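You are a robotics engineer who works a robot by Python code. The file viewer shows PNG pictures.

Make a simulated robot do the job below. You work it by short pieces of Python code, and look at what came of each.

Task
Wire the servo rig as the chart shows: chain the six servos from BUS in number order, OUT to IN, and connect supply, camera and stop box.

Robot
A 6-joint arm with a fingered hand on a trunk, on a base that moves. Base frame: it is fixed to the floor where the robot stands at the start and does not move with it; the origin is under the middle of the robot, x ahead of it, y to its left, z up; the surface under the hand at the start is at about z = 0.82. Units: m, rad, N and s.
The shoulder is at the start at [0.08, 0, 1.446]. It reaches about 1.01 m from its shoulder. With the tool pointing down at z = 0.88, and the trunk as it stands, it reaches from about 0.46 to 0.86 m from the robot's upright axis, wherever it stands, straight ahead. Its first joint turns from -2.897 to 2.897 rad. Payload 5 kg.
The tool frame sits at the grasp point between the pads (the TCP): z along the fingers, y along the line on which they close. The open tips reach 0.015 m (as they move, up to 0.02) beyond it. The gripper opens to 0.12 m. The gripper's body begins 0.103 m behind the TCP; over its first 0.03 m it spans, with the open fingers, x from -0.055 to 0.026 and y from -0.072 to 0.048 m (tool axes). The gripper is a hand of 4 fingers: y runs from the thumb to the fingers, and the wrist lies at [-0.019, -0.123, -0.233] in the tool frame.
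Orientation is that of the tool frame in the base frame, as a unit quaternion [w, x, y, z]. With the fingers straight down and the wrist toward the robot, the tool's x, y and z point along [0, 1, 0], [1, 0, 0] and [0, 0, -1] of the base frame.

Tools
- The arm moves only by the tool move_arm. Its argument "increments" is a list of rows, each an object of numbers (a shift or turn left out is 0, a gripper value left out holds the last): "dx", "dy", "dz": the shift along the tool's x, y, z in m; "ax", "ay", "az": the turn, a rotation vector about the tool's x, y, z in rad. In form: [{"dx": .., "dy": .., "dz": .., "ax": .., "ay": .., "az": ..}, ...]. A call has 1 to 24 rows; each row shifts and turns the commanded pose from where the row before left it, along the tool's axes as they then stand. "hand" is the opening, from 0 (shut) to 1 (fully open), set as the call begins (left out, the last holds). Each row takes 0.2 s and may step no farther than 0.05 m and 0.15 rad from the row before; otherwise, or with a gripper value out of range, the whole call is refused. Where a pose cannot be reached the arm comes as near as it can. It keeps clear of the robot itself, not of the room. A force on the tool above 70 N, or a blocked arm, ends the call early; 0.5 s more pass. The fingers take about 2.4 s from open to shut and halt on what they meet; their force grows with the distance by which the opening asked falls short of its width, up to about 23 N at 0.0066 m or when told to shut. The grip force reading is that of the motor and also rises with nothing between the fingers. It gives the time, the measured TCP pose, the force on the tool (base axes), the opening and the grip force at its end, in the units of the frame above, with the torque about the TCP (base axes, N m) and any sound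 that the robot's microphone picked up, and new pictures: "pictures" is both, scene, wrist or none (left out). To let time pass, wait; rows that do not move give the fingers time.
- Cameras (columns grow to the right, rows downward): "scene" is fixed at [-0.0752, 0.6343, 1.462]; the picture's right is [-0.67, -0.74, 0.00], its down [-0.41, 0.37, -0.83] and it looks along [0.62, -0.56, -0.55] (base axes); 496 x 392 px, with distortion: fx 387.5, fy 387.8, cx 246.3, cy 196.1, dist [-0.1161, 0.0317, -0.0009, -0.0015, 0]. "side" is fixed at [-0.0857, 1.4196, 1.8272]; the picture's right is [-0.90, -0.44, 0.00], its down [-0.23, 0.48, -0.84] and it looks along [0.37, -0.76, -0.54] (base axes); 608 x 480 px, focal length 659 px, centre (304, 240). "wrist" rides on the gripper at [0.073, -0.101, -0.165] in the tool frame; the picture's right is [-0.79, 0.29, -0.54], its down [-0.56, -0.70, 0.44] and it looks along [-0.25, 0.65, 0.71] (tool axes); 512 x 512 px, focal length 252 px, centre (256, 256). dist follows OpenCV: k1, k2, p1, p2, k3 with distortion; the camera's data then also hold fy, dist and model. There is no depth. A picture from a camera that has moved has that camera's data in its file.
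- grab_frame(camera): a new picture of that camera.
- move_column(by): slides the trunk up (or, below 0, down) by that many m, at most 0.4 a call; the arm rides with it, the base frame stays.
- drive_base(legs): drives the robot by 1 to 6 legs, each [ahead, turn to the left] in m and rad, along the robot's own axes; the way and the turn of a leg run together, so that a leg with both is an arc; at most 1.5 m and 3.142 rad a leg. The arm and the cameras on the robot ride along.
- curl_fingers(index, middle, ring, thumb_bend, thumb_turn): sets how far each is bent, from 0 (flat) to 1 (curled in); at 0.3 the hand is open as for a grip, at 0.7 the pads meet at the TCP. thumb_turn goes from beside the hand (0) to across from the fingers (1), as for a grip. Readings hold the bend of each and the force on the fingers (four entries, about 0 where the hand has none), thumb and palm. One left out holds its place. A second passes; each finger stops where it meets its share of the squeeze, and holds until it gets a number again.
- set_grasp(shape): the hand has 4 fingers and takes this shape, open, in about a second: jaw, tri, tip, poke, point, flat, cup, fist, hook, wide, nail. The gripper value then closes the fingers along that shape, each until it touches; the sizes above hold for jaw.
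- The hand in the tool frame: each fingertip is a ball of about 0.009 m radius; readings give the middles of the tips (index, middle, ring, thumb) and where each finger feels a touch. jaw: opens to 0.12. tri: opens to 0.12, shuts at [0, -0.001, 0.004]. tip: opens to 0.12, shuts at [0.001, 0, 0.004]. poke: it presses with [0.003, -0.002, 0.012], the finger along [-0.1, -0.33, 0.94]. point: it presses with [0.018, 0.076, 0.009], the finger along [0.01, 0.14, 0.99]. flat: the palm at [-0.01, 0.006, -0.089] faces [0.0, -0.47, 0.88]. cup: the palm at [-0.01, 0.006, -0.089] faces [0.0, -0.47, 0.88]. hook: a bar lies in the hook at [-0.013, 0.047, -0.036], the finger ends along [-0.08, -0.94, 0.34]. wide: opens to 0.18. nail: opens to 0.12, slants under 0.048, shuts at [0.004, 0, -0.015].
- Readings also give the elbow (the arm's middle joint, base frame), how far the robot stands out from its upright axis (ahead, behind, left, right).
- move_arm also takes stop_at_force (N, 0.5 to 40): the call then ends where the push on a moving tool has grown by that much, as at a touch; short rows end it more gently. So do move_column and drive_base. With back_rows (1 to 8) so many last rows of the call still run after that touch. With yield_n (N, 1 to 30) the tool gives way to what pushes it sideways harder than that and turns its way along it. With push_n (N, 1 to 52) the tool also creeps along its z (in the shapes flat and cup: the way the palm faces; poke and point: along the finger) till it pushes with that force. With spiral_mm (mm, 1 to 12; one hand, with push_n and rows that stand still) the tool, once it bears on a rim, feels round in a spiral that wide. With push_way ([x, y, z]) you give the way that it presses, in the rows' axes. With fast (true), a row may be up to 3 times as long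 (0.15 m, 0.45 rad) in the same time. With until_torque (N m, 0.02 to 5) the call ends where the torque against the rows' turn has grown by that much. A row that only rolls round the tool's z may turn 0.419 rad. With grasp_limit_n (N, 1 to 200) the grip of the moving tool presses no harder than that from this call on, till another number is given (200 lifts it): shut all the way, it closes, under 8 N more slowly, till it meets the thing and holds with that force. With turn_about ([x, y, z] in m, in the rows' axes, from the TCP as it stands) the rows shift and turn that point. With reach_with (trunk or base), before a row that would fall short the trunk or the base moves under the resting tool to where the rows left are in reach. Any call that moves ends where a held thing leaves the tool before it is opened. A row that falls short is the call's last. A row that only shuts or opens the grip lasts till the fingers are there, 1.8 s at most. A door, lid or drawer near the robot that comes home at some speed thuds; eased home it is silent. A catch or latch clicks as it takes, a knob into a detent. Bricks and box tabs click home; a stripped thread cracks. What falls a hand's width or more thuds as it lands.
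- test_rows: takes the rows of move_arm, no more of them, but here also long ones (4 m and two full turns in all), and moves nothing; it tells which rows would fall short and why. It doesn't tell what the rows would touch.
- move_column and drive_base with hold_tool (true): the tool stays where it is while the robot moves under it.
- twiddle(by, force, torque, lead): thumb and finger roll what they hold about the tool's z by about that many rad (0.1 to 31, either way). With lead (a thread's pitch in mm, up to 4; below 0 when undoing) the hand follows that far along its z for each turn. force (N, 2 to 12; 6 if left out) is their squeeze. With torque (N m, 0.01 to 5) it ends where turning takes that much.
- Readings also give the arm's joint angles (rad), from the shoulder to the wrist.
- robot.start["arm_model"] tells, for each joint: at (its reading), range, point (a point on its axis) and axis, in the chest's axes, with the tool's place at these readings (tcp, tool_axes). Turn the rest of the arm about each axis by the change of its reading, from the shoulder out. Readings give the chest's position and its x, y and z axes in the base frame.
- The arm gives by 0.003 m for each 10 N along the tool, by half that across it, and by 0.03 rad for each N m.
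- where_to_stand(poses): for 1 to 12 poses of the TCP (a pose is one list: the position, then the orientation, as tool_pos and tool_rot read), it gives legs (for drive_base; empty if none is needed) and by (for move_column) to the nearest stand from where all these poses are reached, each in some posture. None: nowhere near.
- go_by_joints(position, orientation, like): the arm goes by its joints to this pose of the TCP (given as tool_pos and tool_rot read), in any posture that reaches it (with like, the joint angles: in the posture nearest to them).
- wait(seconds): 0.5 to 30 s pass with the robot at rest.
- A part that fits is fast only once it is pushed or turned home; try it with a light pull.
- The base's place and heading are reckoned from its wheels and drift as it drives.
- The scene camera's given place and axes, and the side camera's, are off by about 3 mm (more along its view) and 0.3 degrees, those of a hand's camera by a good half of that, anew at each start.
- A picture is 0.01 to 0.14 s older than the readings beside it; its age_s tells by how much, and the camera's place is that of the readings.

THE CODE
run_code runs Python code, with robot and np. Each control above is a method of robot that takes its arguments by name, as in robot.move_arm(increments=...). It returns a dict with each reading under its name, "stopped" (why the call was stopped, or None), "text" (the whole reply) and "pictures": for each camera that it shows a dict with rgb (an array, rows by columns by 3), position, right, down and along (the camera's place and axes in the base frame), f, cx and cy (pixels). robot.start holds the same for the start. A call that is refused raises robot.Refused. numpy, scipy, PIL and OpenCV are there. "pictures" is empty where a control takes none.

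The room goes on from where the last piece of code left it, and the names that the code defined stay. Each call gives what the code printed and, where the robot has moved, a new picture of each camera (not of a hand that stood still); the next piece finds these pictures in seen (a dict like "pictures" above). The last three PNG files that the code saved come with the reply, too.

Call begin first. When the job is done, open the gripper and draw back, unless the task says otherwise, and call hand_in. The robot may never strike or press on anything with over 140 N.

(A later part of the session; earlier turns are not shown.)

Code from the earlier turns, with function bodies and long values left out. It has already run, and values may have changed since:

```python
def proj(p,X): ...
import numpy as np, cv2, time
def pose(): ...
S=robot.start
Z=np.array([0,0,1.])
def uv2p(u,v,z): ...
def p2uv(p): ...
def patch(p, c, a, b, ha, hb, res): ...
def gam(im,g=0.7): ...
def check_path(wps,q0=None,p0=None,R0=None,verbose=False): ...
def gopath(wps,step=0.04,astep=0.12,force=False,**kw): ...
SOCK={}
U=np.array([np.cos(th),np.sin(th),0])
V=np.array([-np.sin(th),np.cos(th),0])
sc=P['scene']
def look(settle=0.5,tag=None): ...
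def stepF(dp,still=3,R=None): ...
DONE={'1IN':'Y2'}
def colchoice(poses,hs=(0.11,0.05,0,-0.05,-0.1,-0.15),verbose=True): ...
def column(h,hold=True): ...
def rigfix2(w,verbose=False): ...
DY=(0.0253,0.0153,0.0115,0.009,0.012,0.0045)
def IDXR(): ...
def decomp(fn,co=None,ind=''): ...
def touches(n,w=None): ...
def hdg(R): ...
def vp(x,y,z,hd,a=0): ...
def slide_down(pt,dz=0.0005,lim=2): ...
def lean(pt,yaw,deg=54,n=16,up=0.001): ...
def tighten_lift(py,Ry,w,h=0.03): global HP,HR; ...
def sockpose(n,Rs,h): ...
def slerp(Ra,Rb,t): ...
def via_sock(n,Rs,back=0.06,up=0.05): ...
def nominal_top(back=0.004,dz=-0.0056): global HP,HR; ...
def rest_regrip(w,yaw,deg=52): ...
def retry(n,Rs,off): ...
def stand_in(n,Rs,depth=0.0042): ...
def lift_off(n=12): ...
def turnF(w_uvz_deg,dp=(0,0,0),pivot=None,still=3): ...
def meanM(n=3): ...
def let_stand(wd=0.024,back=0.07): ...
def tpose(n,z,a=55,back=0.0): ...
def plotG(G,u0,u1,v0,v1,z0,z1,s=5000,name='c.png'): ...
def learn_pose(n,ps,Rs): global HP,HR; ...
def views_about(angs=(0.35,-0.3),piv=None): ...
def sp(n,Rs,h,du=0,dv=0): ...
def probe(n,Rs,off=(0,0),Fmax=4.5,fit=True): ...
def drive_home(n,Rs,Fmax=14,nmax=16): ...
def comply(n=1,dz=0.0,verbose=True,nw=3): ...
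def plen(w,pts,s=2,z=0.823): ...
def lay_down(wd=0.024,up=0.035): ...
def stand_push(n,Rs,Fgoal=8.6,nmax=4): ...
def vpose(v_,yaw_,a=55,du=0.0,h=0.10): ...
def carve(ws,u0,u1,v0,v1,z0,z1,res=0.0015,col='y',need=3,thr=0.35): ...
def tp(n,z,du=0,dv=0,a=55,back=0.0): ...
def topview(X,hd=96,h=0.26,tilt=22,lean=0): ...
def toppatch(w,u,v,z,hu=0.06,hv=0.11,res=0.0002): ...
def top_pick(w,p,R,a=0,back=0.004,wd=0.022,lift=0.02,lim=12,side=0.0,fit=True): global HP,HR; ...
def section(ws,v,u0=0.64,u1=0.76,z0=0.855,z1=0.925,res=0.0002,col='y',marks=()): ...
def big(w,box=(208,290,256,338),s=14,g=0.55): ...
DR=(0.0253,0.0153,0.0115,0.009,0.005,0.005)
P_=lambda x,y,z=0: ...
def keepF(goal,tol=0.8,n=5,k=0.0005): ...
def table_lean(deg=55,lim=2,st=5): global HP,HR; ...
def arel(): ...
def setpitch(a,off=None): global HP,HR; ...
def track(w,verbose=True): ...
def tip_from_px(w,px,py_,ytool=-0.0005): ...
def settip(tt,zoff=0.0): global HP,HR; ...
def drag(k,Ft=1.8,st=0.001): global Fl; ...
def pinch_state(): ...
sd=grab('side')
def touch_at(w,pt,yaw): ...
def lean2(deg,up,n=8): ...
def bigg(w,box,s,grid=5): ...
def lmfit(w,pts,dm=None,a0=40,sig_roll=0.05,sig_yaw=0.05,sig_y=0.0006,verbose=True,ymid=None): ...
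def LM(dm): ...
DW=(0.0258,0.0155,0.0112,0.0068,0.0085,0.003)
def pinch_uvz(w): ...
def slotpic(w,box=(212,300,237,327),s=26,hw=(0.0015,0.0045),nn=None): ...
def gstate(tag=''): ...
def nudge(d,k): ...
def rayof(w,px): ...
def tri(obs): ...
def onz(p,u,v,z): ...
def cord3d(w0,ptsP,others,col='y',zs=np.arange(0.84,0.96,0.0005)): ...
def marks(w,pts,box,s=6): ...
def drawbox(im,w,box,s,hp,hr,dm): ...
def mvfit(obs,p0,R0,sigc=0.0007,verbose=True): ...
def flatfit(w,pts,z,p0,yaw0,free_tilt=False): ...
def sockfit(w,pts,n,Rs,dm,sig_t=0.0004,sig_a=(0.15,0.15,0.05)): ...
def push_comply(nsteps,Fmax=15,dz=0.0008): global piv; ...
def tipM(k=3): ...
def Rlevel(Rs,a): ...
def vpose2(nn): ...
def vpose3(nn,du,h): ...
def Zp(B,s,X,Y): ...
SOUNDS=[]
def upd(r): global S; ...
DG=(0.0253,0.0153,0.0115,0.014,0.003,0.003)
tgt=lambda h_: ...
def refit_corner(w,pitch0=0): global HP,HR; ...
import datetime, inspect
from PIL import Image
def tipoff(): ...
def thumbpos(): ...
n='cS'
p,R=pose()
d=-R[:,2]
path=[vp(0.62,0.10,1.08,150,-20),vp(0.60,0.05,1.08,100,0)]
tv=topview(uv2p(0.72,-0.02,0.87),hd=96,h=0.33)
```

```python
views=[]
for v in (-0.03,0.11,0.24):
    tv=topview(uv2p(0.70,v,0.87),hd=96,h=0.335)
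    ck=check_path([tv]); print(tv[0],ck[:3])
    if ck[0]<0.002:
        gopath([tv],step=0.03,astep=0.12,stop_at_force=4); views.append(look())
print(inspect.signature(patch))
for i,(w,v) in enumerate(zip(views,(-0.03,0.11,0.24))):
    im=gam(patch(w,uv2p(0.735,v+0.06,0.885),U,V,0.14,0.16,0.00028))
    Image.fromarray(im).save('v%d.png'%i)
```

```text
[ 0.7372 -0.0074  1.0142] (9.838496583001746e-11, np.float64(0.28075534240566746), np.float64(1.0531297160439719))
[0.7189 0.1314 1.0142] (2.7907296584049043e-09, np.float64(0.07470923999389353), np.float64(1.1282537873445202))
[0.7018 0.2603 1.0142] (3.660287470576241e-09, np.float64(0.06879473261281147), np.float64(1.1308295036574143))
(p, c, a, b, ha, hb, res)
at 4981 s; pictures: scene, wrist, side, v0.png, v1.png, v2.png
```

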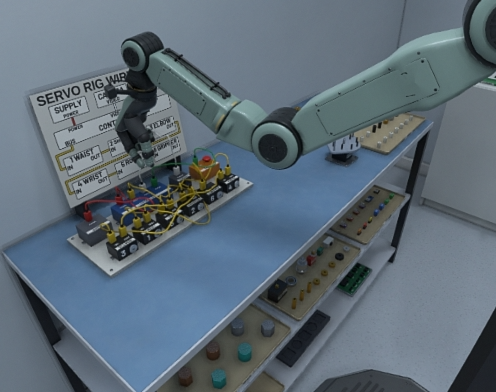

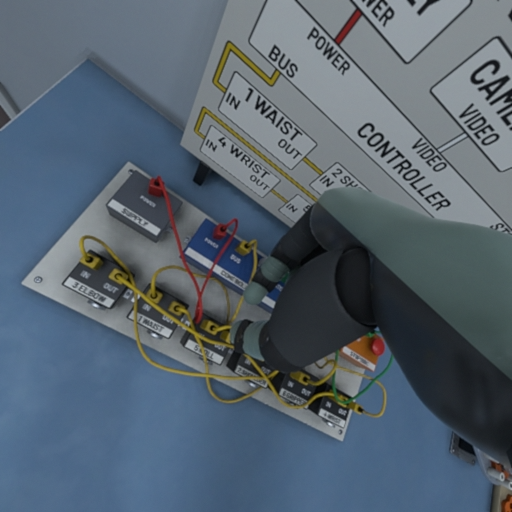

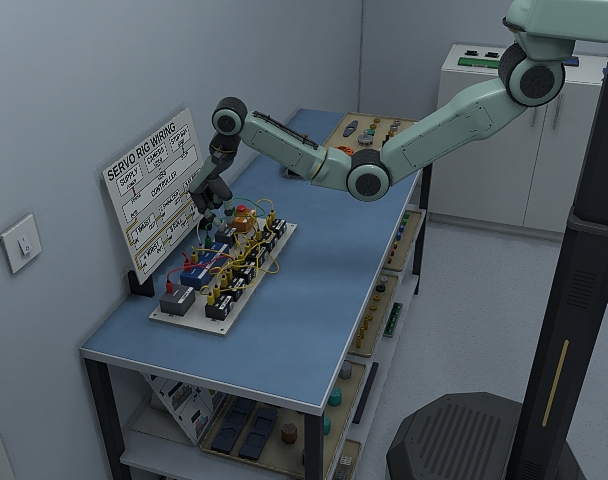

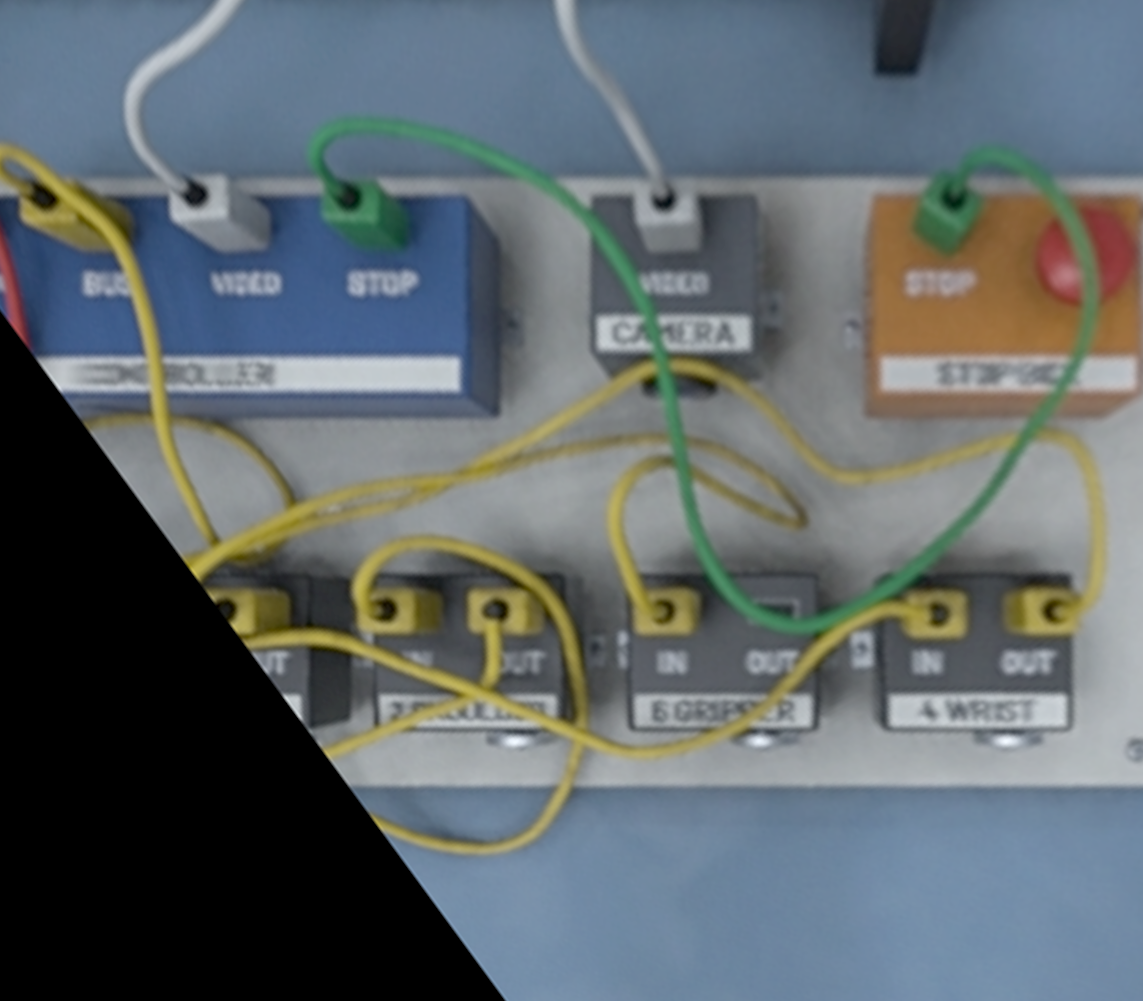

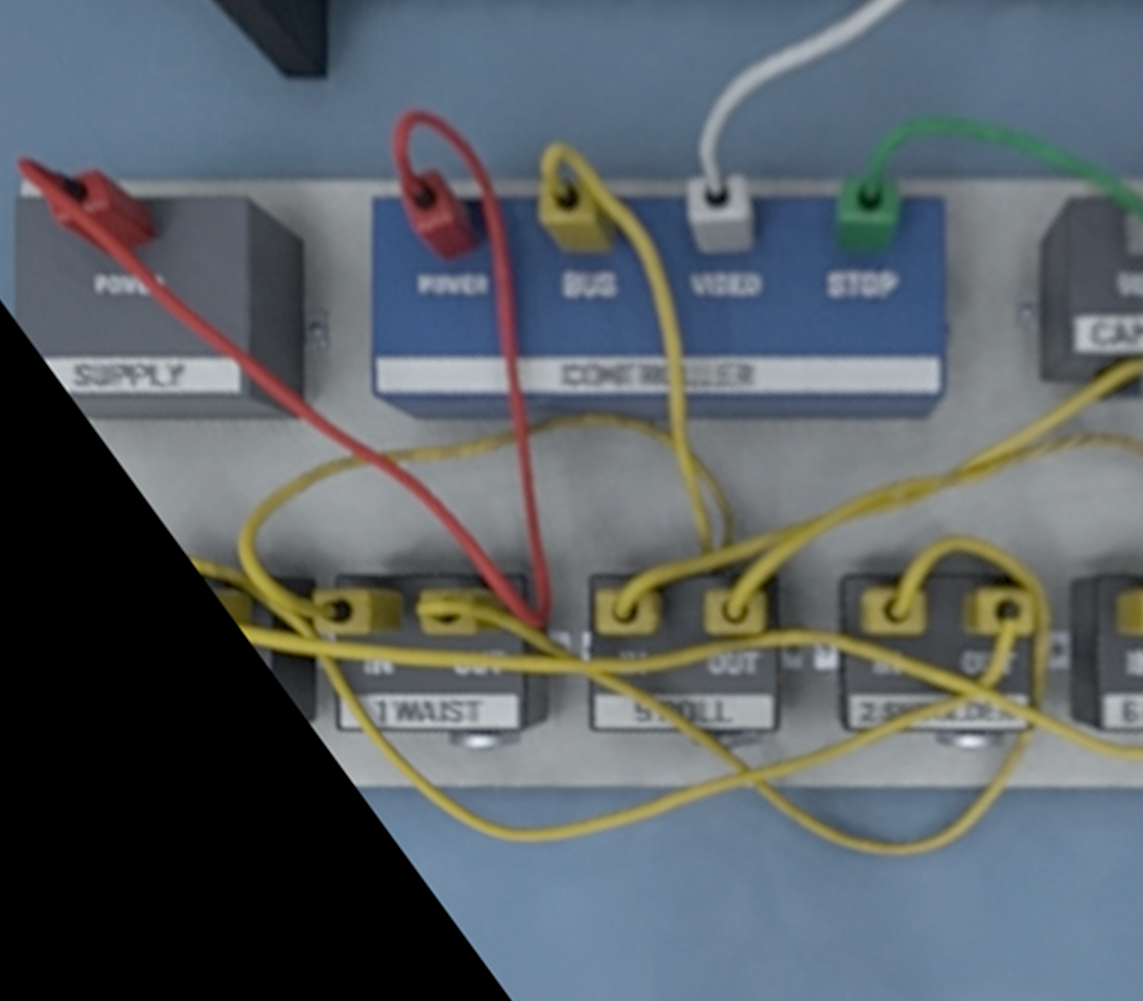

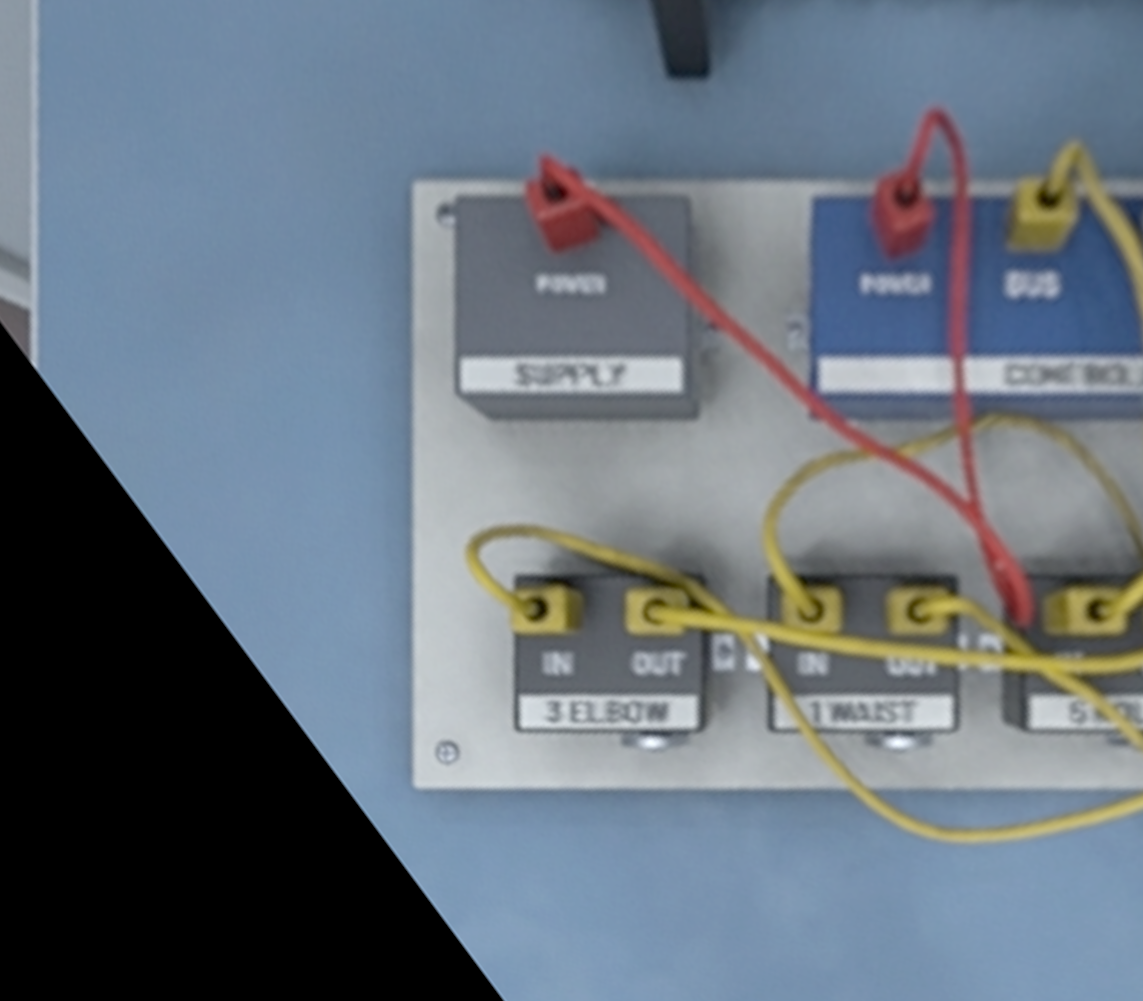

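```python
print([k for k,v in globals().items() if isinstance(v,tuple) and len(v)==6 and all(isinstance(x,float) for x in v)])
path=[vp(0.60,0.24,1.06,110,0),vp(0.60,0.24,1.04,150,-35)]
def fv(v,u=0.66,z=0.975,hd=157,a=-62):
    q=uv2p(u,v,z); return vp(q[0],q[1],q[2],hd,a)
for v in (0.27,0.13,-0.02):
    colchoice([fv(v)],hs=(0.03,-0.03,-0.10))
print(check_path(path+[fv(0.27)]))
```

```text
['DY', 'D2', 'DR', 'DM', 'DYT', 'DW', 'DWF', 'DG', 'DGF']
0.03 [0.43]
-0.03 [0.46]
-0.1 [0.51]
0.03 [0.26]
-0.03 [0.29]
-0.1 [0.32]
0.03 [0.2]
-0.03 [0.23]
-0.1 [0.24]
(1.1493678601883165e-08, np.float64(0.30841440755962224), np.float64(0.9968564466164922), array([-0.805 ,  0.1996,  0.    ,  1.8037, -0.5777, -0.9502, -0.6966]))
at 4981 s; pictures: none, as the robot has not moved
```

```python
print(DY,DR,DW,DG)
gopath(path+[fv(0.27)],step=0.03,astep=0.12,stop_at_force=4)
fviews=[]
for v in (0.27,0.13,-0.02):
    gopath([fv(v)],step=0.025,astep=0.12,stop_at_force=4)
    w=look(); w2,k=rigfix2(w,verbose=False); print(k); fviews.append(w2)
def frontpic(w,v,uc=0.76,half=0.10):
    # rectified view: plane v-z at u=uc
    return gam(patch(w,uv2p(uc,v,0.885),Z,V,0.06,half,0.00016))
for i,(w,v) in enumerate(zip(fviews,(0.27,0.13,-0.02))):
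    rgb=w['rgb']; im=cv2.resize(np.ascontiguousarray(np.rot90(rgb[60:500,0:260],1)),None,fx=3.4,fy=3.4,interpolation=cv2.INTER_CUBIC)
    Image.fromarray(gam(im)).save('f%d.png'%i)
```

```text
(0.0253, 0.0153, 0.0115, 0.009, 0.012, 0.0045) (0.0253, 0.0153, 0.0115, 0.009, 0.005, 0.005) (0.0258, 0.0155, 0.0112, 0.0068, 0.0085, 0.003) (0.0253, 0.0153, 0.0115, 0.014, 0.003, 0.003)
0
0
0
at 5007 s; pictures: scene, wrist, side, f0.png, f1.png, f2.png
```

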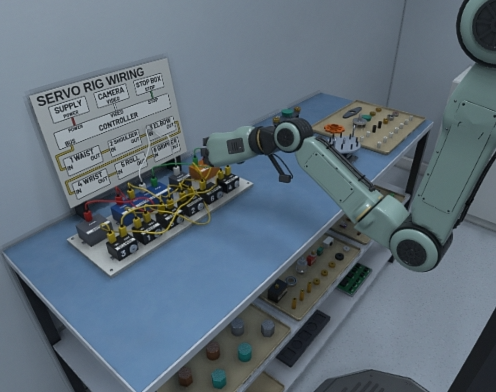

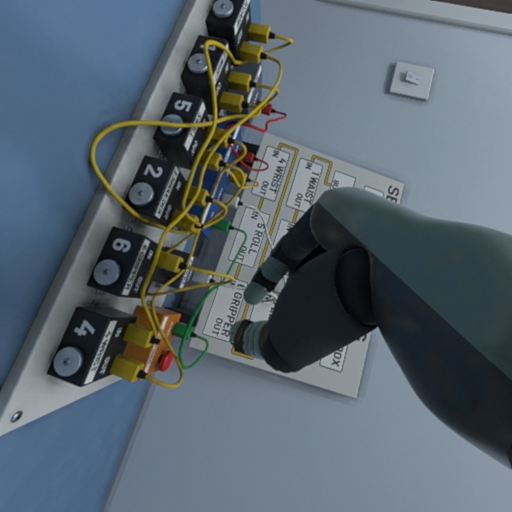

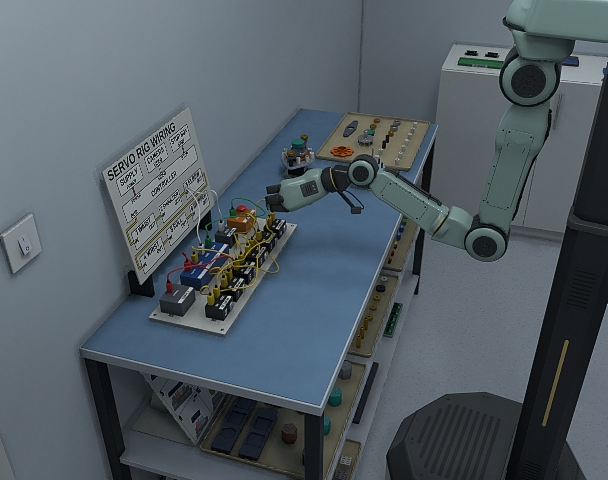

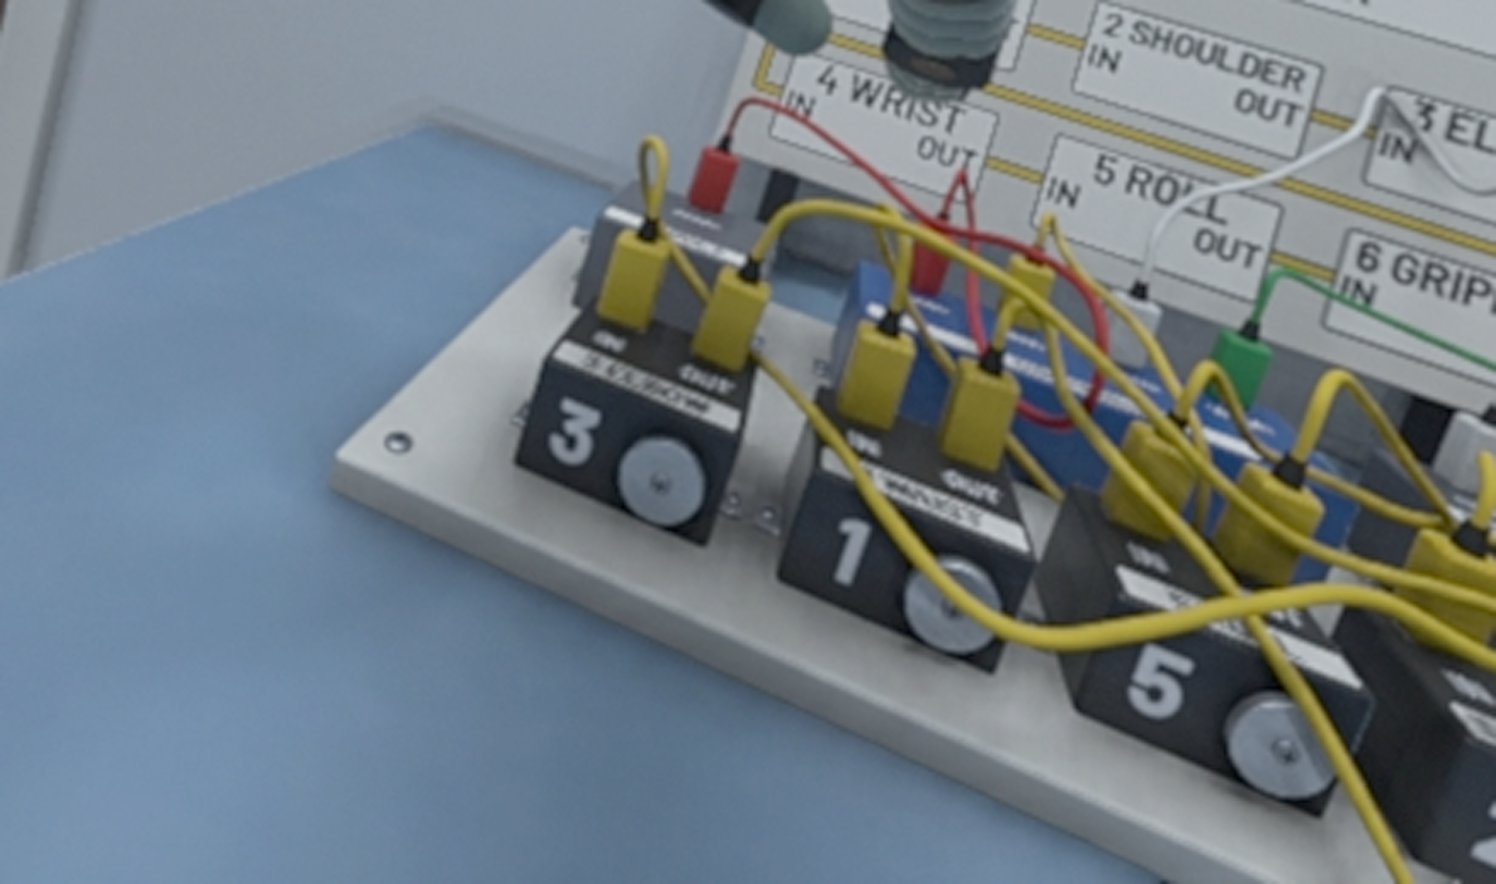

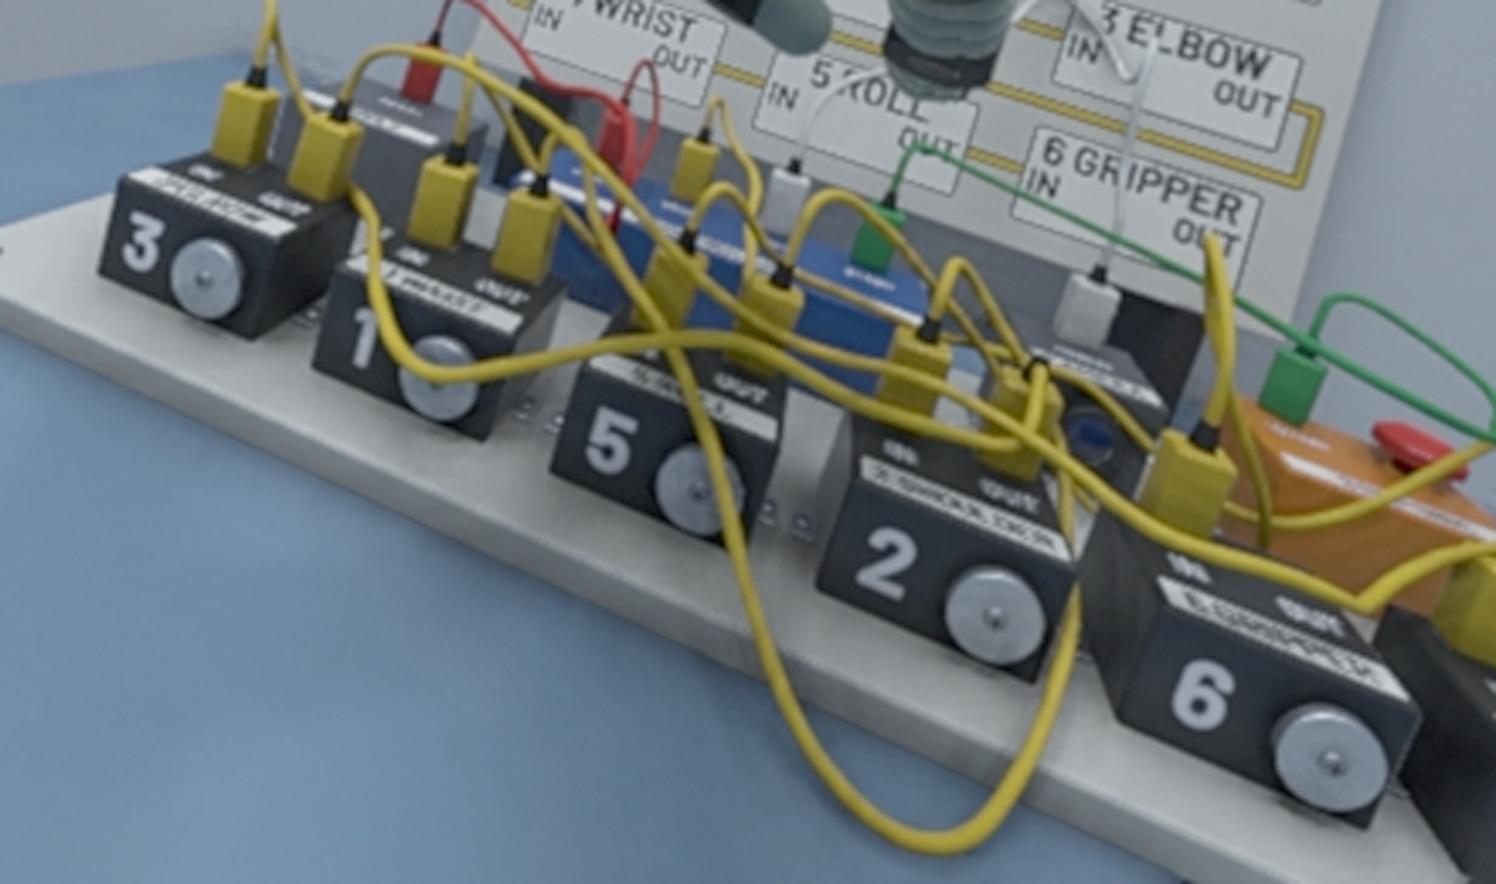

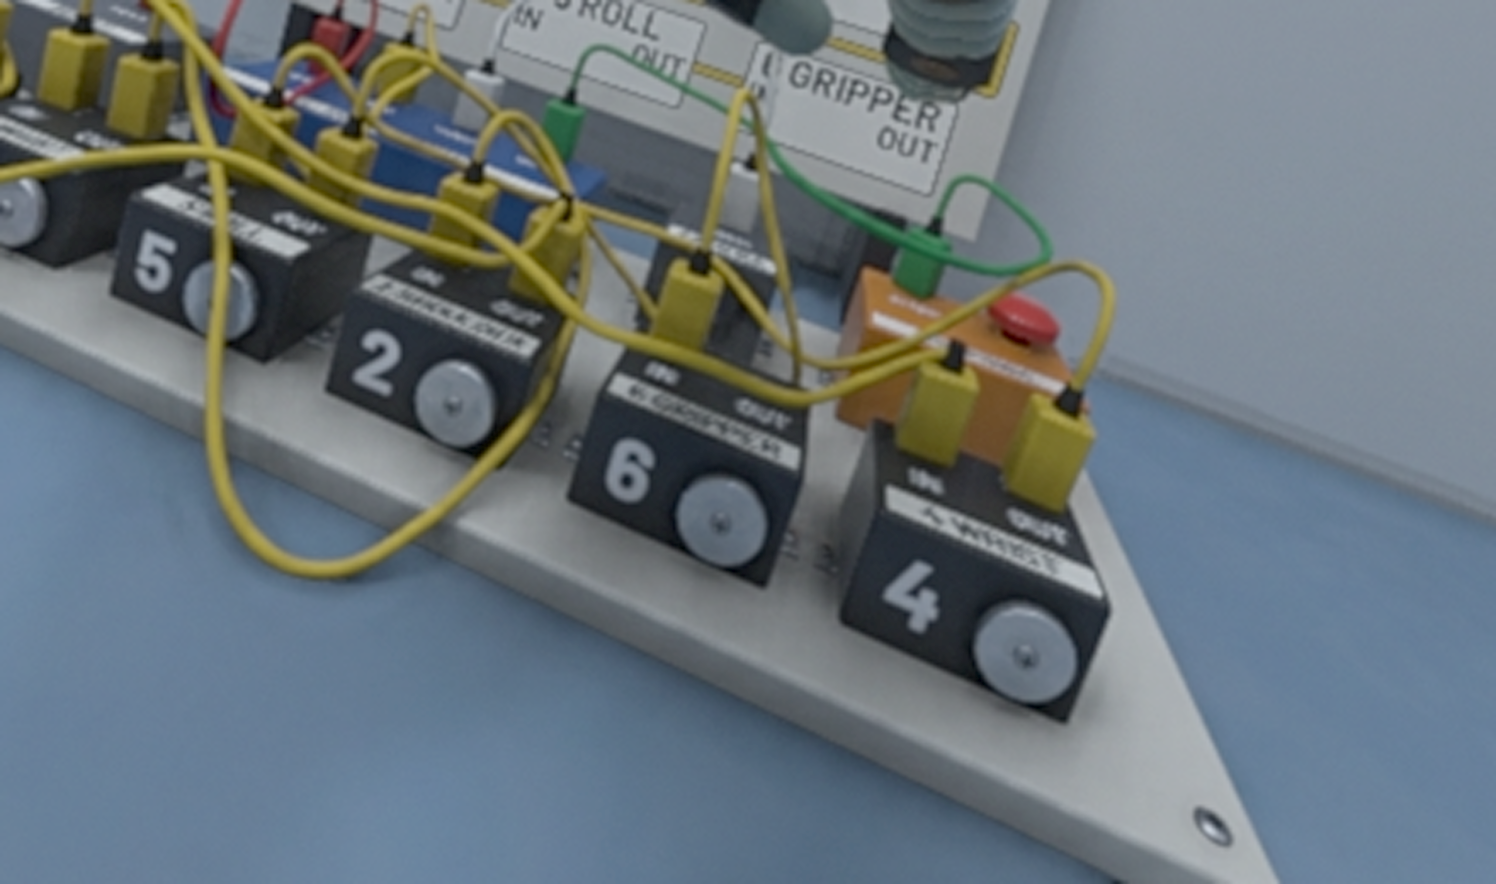

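```python
gopath([fv(0.02,u=0.72,z=0.985,hd=160,a=-52)],step=0.02,astep=0.1,stop_at_force=3)
w=look(); wA,k=rigfix2(w,verbose=False); print(k)
def seatcrop(w,nm,dm,S_=10,half=24):
    c=SOCK[nm]+Z*dm[0]/2; q=proj(w,np.array([c]))[0]
    x0,y0=int(round(q[0]))-half,int(round(q[1]))-half
    if x0<0 or y0<0 or x0+2*half>512 or y0+2*half>512: return np.zeros((2*half*S_,2*half*S_,3),np.uint8)
    im=gam(cv2.resize(np.ascontiguousarray(w['rgb'][y0:y0+2*half,x0:x0+2*half]),None,fx=S_,fy=S_,interpolation=cv2.INTER_CUBIC)).copy()
    for h in (0,dm[0]):
        cs=[SOCK[nm]+Z*h+U*a*dm[2]/2+V*b*dm[1]/2 for a,b in ((1,1),(1,-1),(-1,-1),(-1,1))]
        pp=(proj(w,np.array(cs))-[x0,y0]+0.5)*S_
        cv2.polylines(im,[pp.astype(np.int32)],True,(255,0,255),1)
    im=np.ascontiguousarray(np.rot90(im,1)); cv2.putText(im,nm,(4,20),0,0.7,(255,0,0),2); return im
Image.fromarray(np.hstack([seatcrop(wA,'cV',DW,8),seatcrop(wA,'cS',DG,8),seatcrop(wA,'camV',DW,8),seatcrop(wA,'boxS',DG,8)])).save('a.png')
```

```text
0
at 5011 s; pictures: scene, wrist, side, a.png
```

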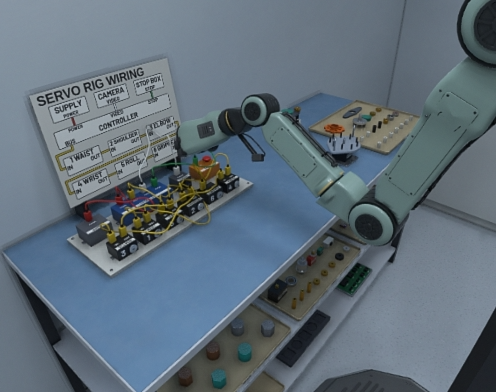

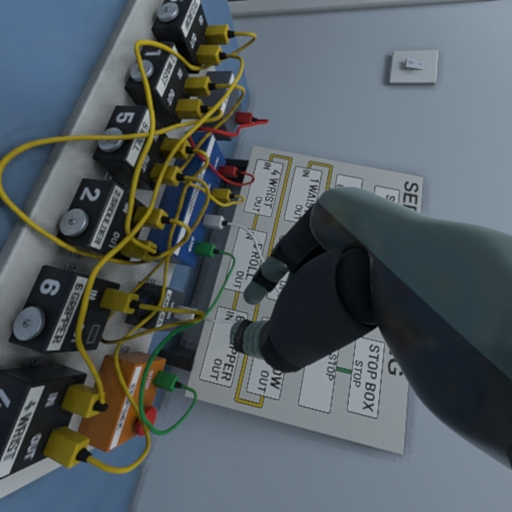

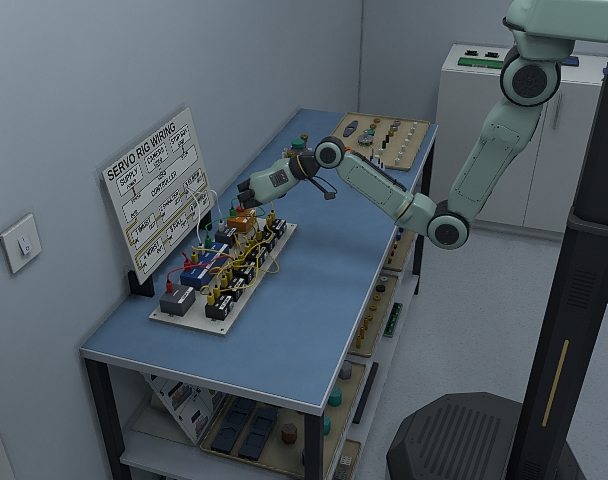

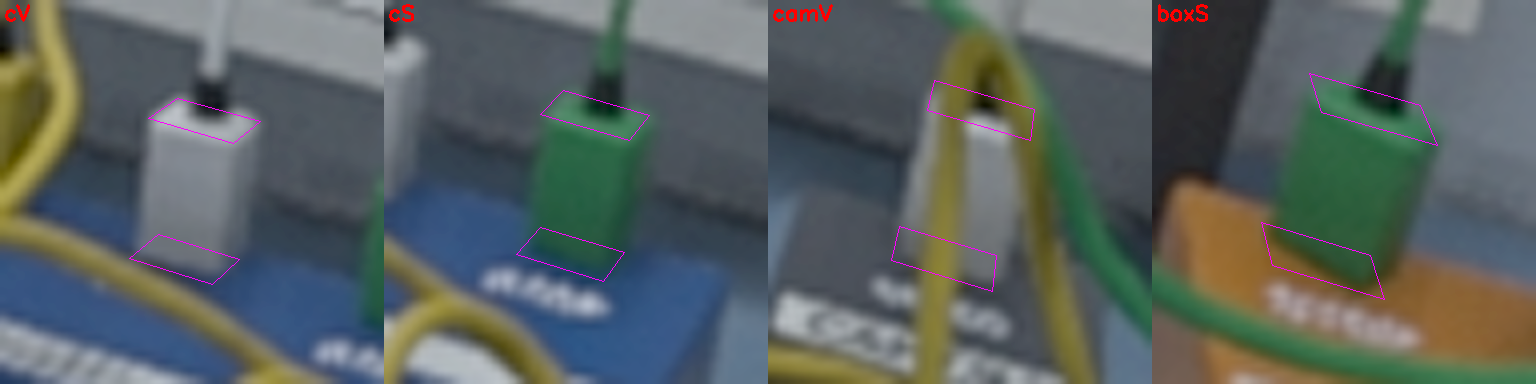

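```python
def dmof(nm): return DR if nm in('supP','cP') else DW if nm in('cV','camV') else DG if nm in('cS','boxS') else DY
rows=[[('3IN',0),('3OUT',0),('1IN',0),('1OUT',0),('5IN',1),('5OUT',1)],
      [('2IN',2),('2OUT',3),('6IN',2),('4IN',2),('4OUT',2),('BUS',1)],
      [('supP',0),('cP',0),('cV',1),('cS',1),('camV',1),('boxS',1)]]
allv=fviews+[wA]
Image.fromarray(np.vstack([np.hstack([seatcrop(allv[i],nm,dmof(nm),5,26) for nm,i in r_]) for r_ in rows])).save('a.png')
Image.fromarray(np.hstack([seatcrop(allv[1],'camV',DW,14,22),seatcrop(allv[1],'cV',DW,14,22)])).save('b.png')
```

```text
at 5011 s; pictures: a.png, b.png
```

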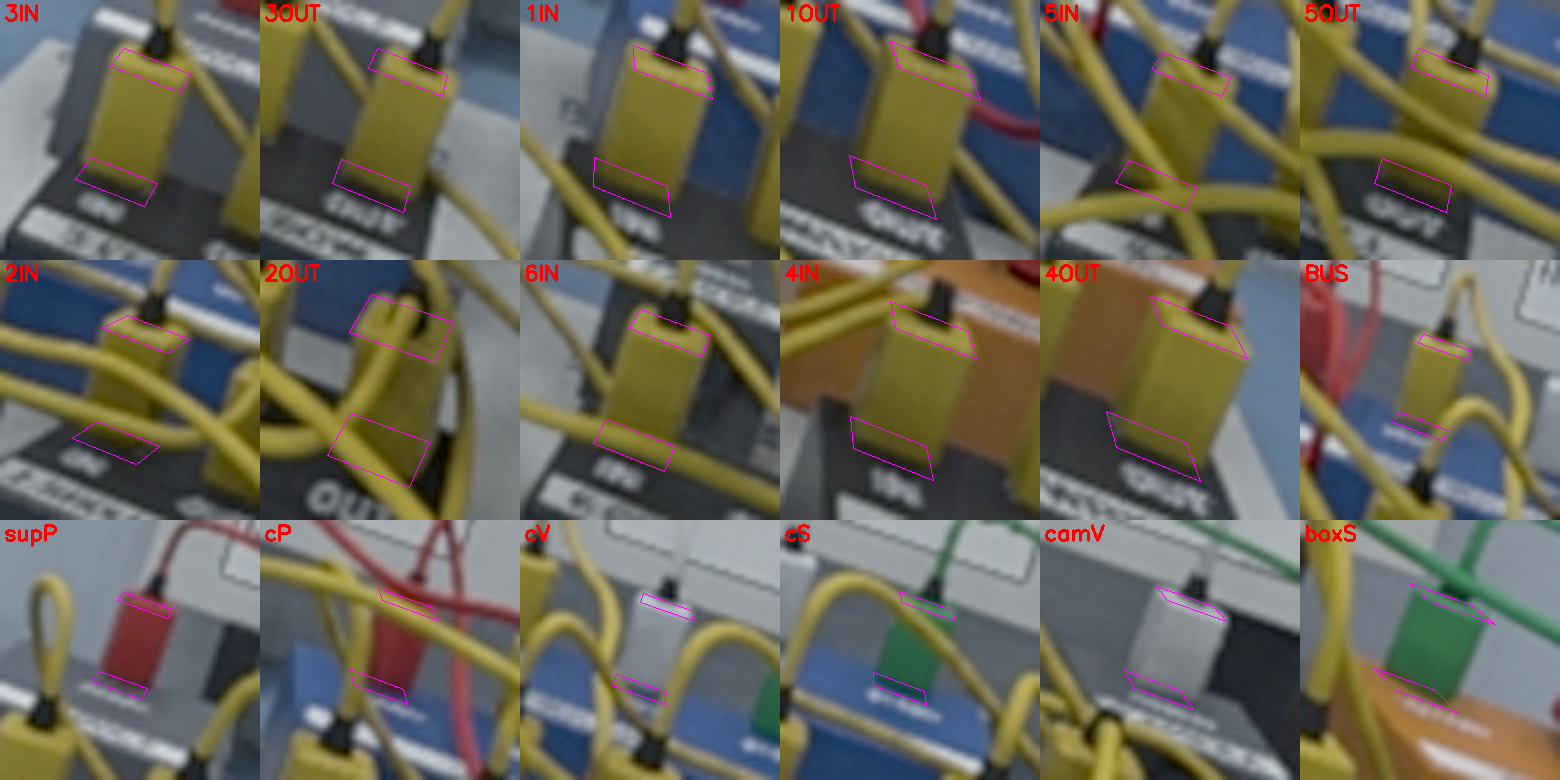

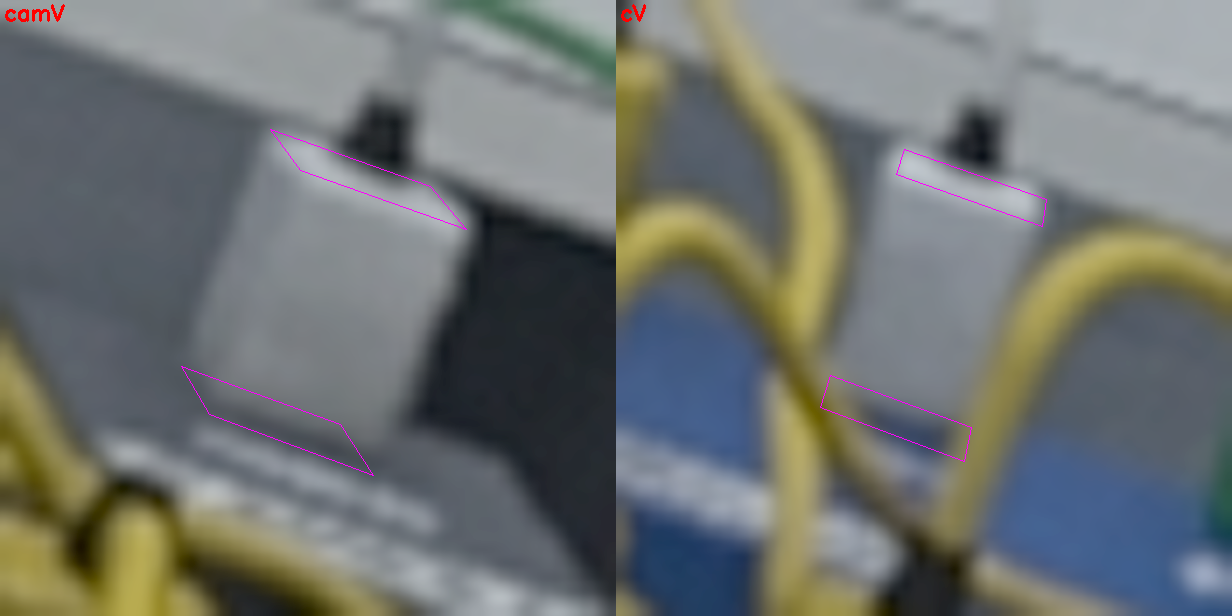

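```python
path=[vp(0.62,0.08,1.05,155,-45),vp(0.52,0.0,1.12,110,-5)]
print(check_path(path))
gopath(path,step=0.03,astep=0.12,stop_at_force=4)
column(0.0)
r=upd(robot.move_arm(increments=[{}]*14,hand=1.0,grasp_limit_n=200))
upd(robot.wait(seconds=3))
print(S['tool_pos'],S['gripper_width'],S['contact_force'],SOUNDS)
sc=robot.grab_frame(camera='scene')['pictures']['scene']['rgb']
s0=robot.start['pictures']['scene']['rgb']
sd=robot.grab_frame(camera='side')['pictures']['side']['rgb']
Image.fromarray(cv2.resize(np.hstack([s0,sc]),None,fx=1.7,fy=1.7,interpolation=cv2.INTER_CUBIC)).save('a.png')
if 'side' in robot.start['pictures']:
    Image.fromarray(cv2.resize(np.hstack([robot.start['pictures']['side']['rgb'],sd]),None,fx=1.4,fy=1.4,interpolation=cv2.INTER_CUBIC)).save('b.png')
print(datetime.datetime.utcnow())
```

```text
(0.05024331423495303, np.float64(0.1468673442052686), np.float64(0.9932470859504149), array([ 0.1438,  0.2849,  0.    ,  2.4769,  0.2817, -2.0071, -0.2964]))
PATH REFUSED 0.05024331423495303 0.1468673442052686 0.9932470859504149 [ 0.1438  0.2849  0.      2.4769  0.2817 -2.0071 -0.2964]
   [-0.1   0.17  0.    2.29  0.23 -1.51 -1.21] 0.0
   [ 0.14  0.28  0.    2.48  0.28 -2.01 -0.3 ] 0.0502
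Traceback (most recent call last):
  File "code594", line 3, in <module>
    gopath(path,step=0.03,astep=0.12,stop_at_force=4)
    ~~~~~~^^^^^^^^^^^^^^^^^^^^^^^^^^^^^^^^^^^^^^^^^^^
RuntimeError: path
at 5011 s; pictures: none, as the robot has not moved
```

```python
gopath([vp(0.62,0.08,1.05,155,-45)],step=0.03,astep=0.12,stop_at_force=4)
column(0.08)
path=[vp(0.54,0.0,1.13,110,-5)]
ck=check_path(path); print(ck)
gopath(path,step=0.03,astep=0.12,stop_at_force=4)
r=upd(robot.move_arm(increments=[{}]*14,hand=1.0,grasp_limit_n=200))
upd(robot.wait(seconds=3))
print(S['tool_pos'],S['gripper_width'],S['contact_force'],SOUNDS)
sc=robot.grab_frame(camera='scene')['pictures']['scene']['rgb']
s0=robot.start['pictures']['scene']['rgb']
sd=robot.grab_frame(camera='side')['pictures']['side']['rgb']
Image.fromarray(cv2.resize(np.hstack([s0,sc]),None,fx=1.7,fy=1.7,interpolation=cv2.INTER_CUBIC)).save('a.png')
if 'side' in robot.start['pictures']:
    Image.fromarray(cv2.resize(np.hstack([robot.start['pictures']['side']['rgb'],sd]),None,fx=1.4,fy=1.4,interpolation=cv2.INTER_CUBIC)).save('b.png')
```

```text
(2.6536342498741734e-08, np.float64(0.16572879631754223), np.float64(1.1167998588882133), array([ 0.1185,  0.16  ,  0.    ,  2.2985,  0.2183, -1.8322, -0.3717]))
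[0.5393, 0.0009, 1.1343] 0.1154 [0.4, -0.6, 0.6] [(4722.2, 'heard: snap'), (4924.2, 'heard: snap')]
at 5036 s; pictures: scene, wrist, side, a.png, b.png
```

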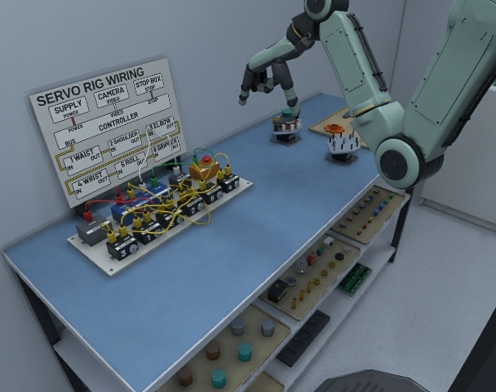

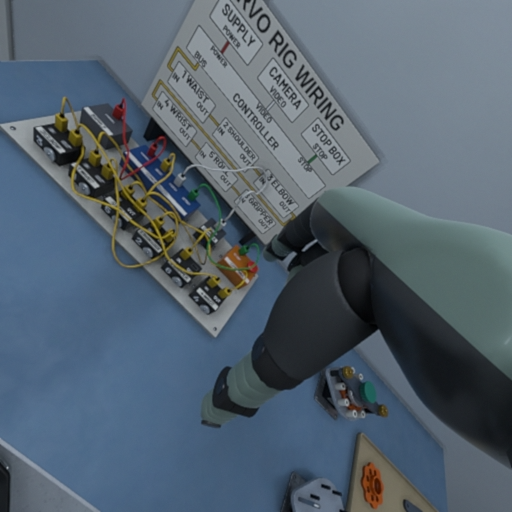

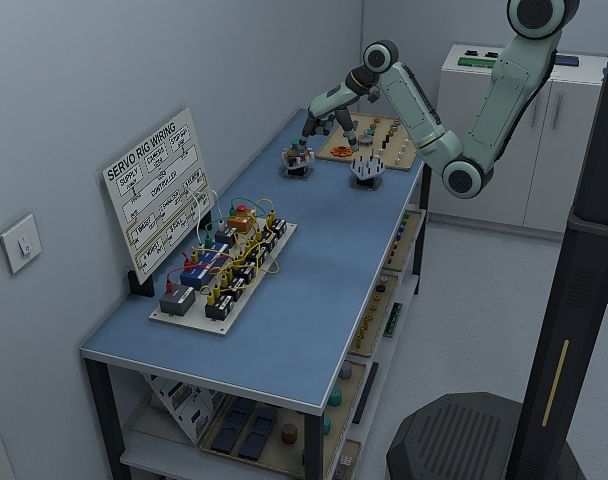

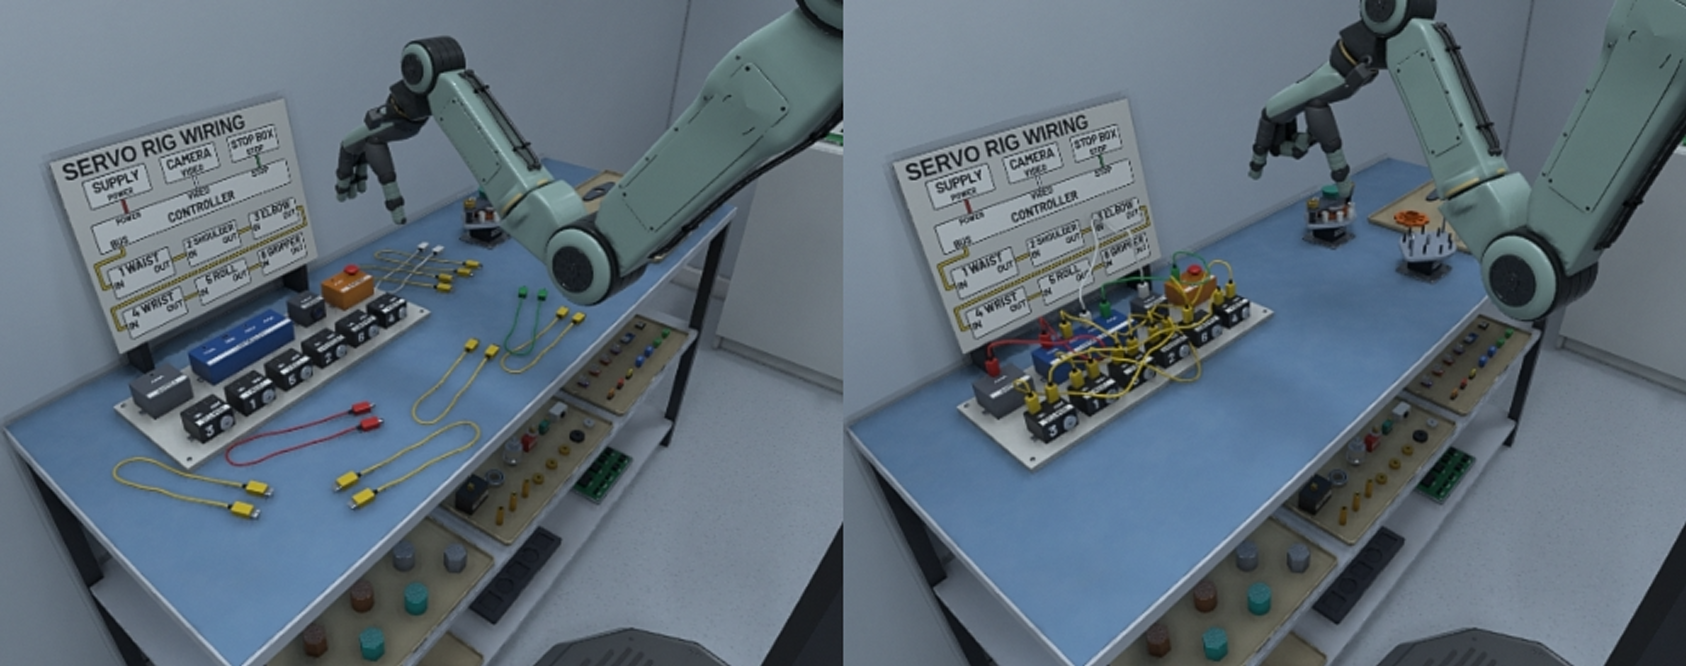

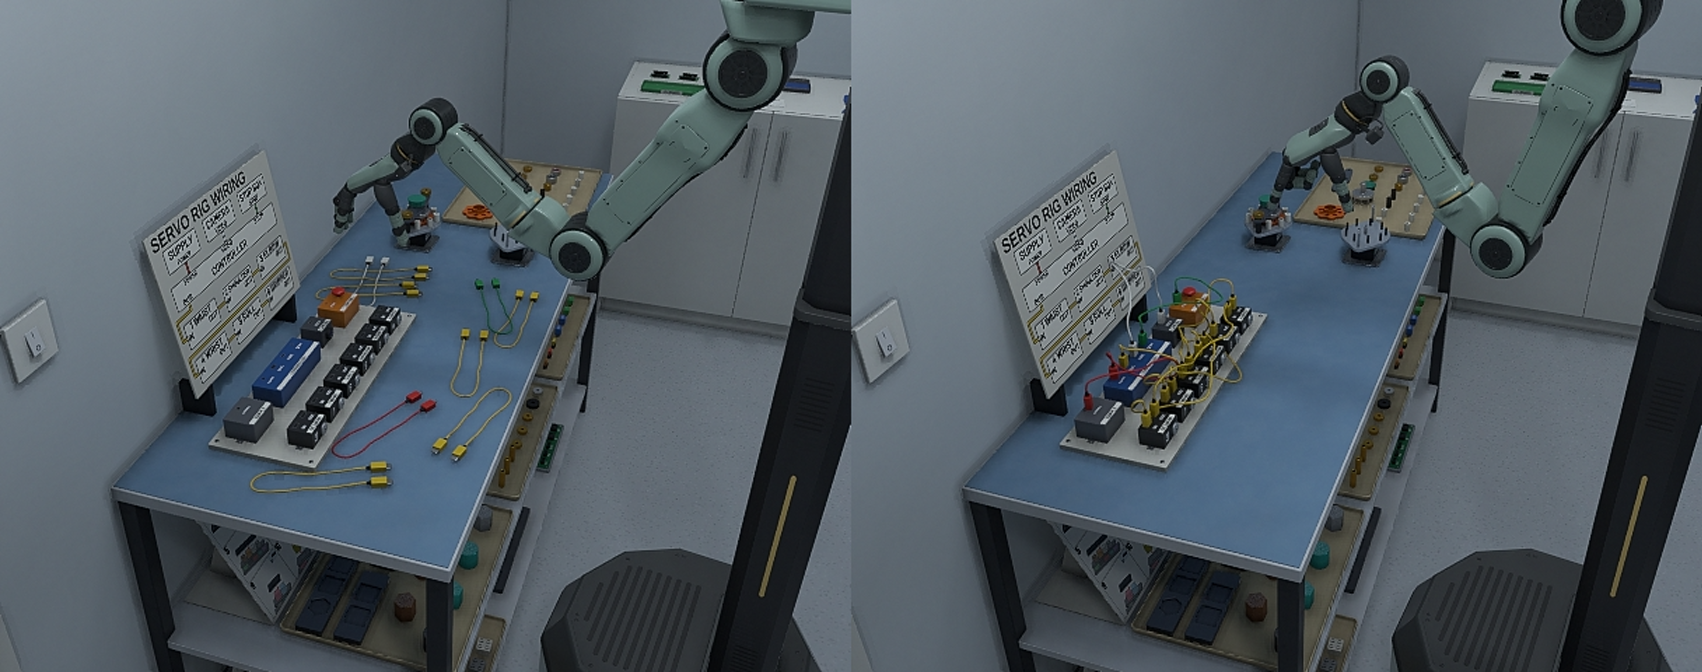

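Request:
hand_in()

```text
Handed in.
```

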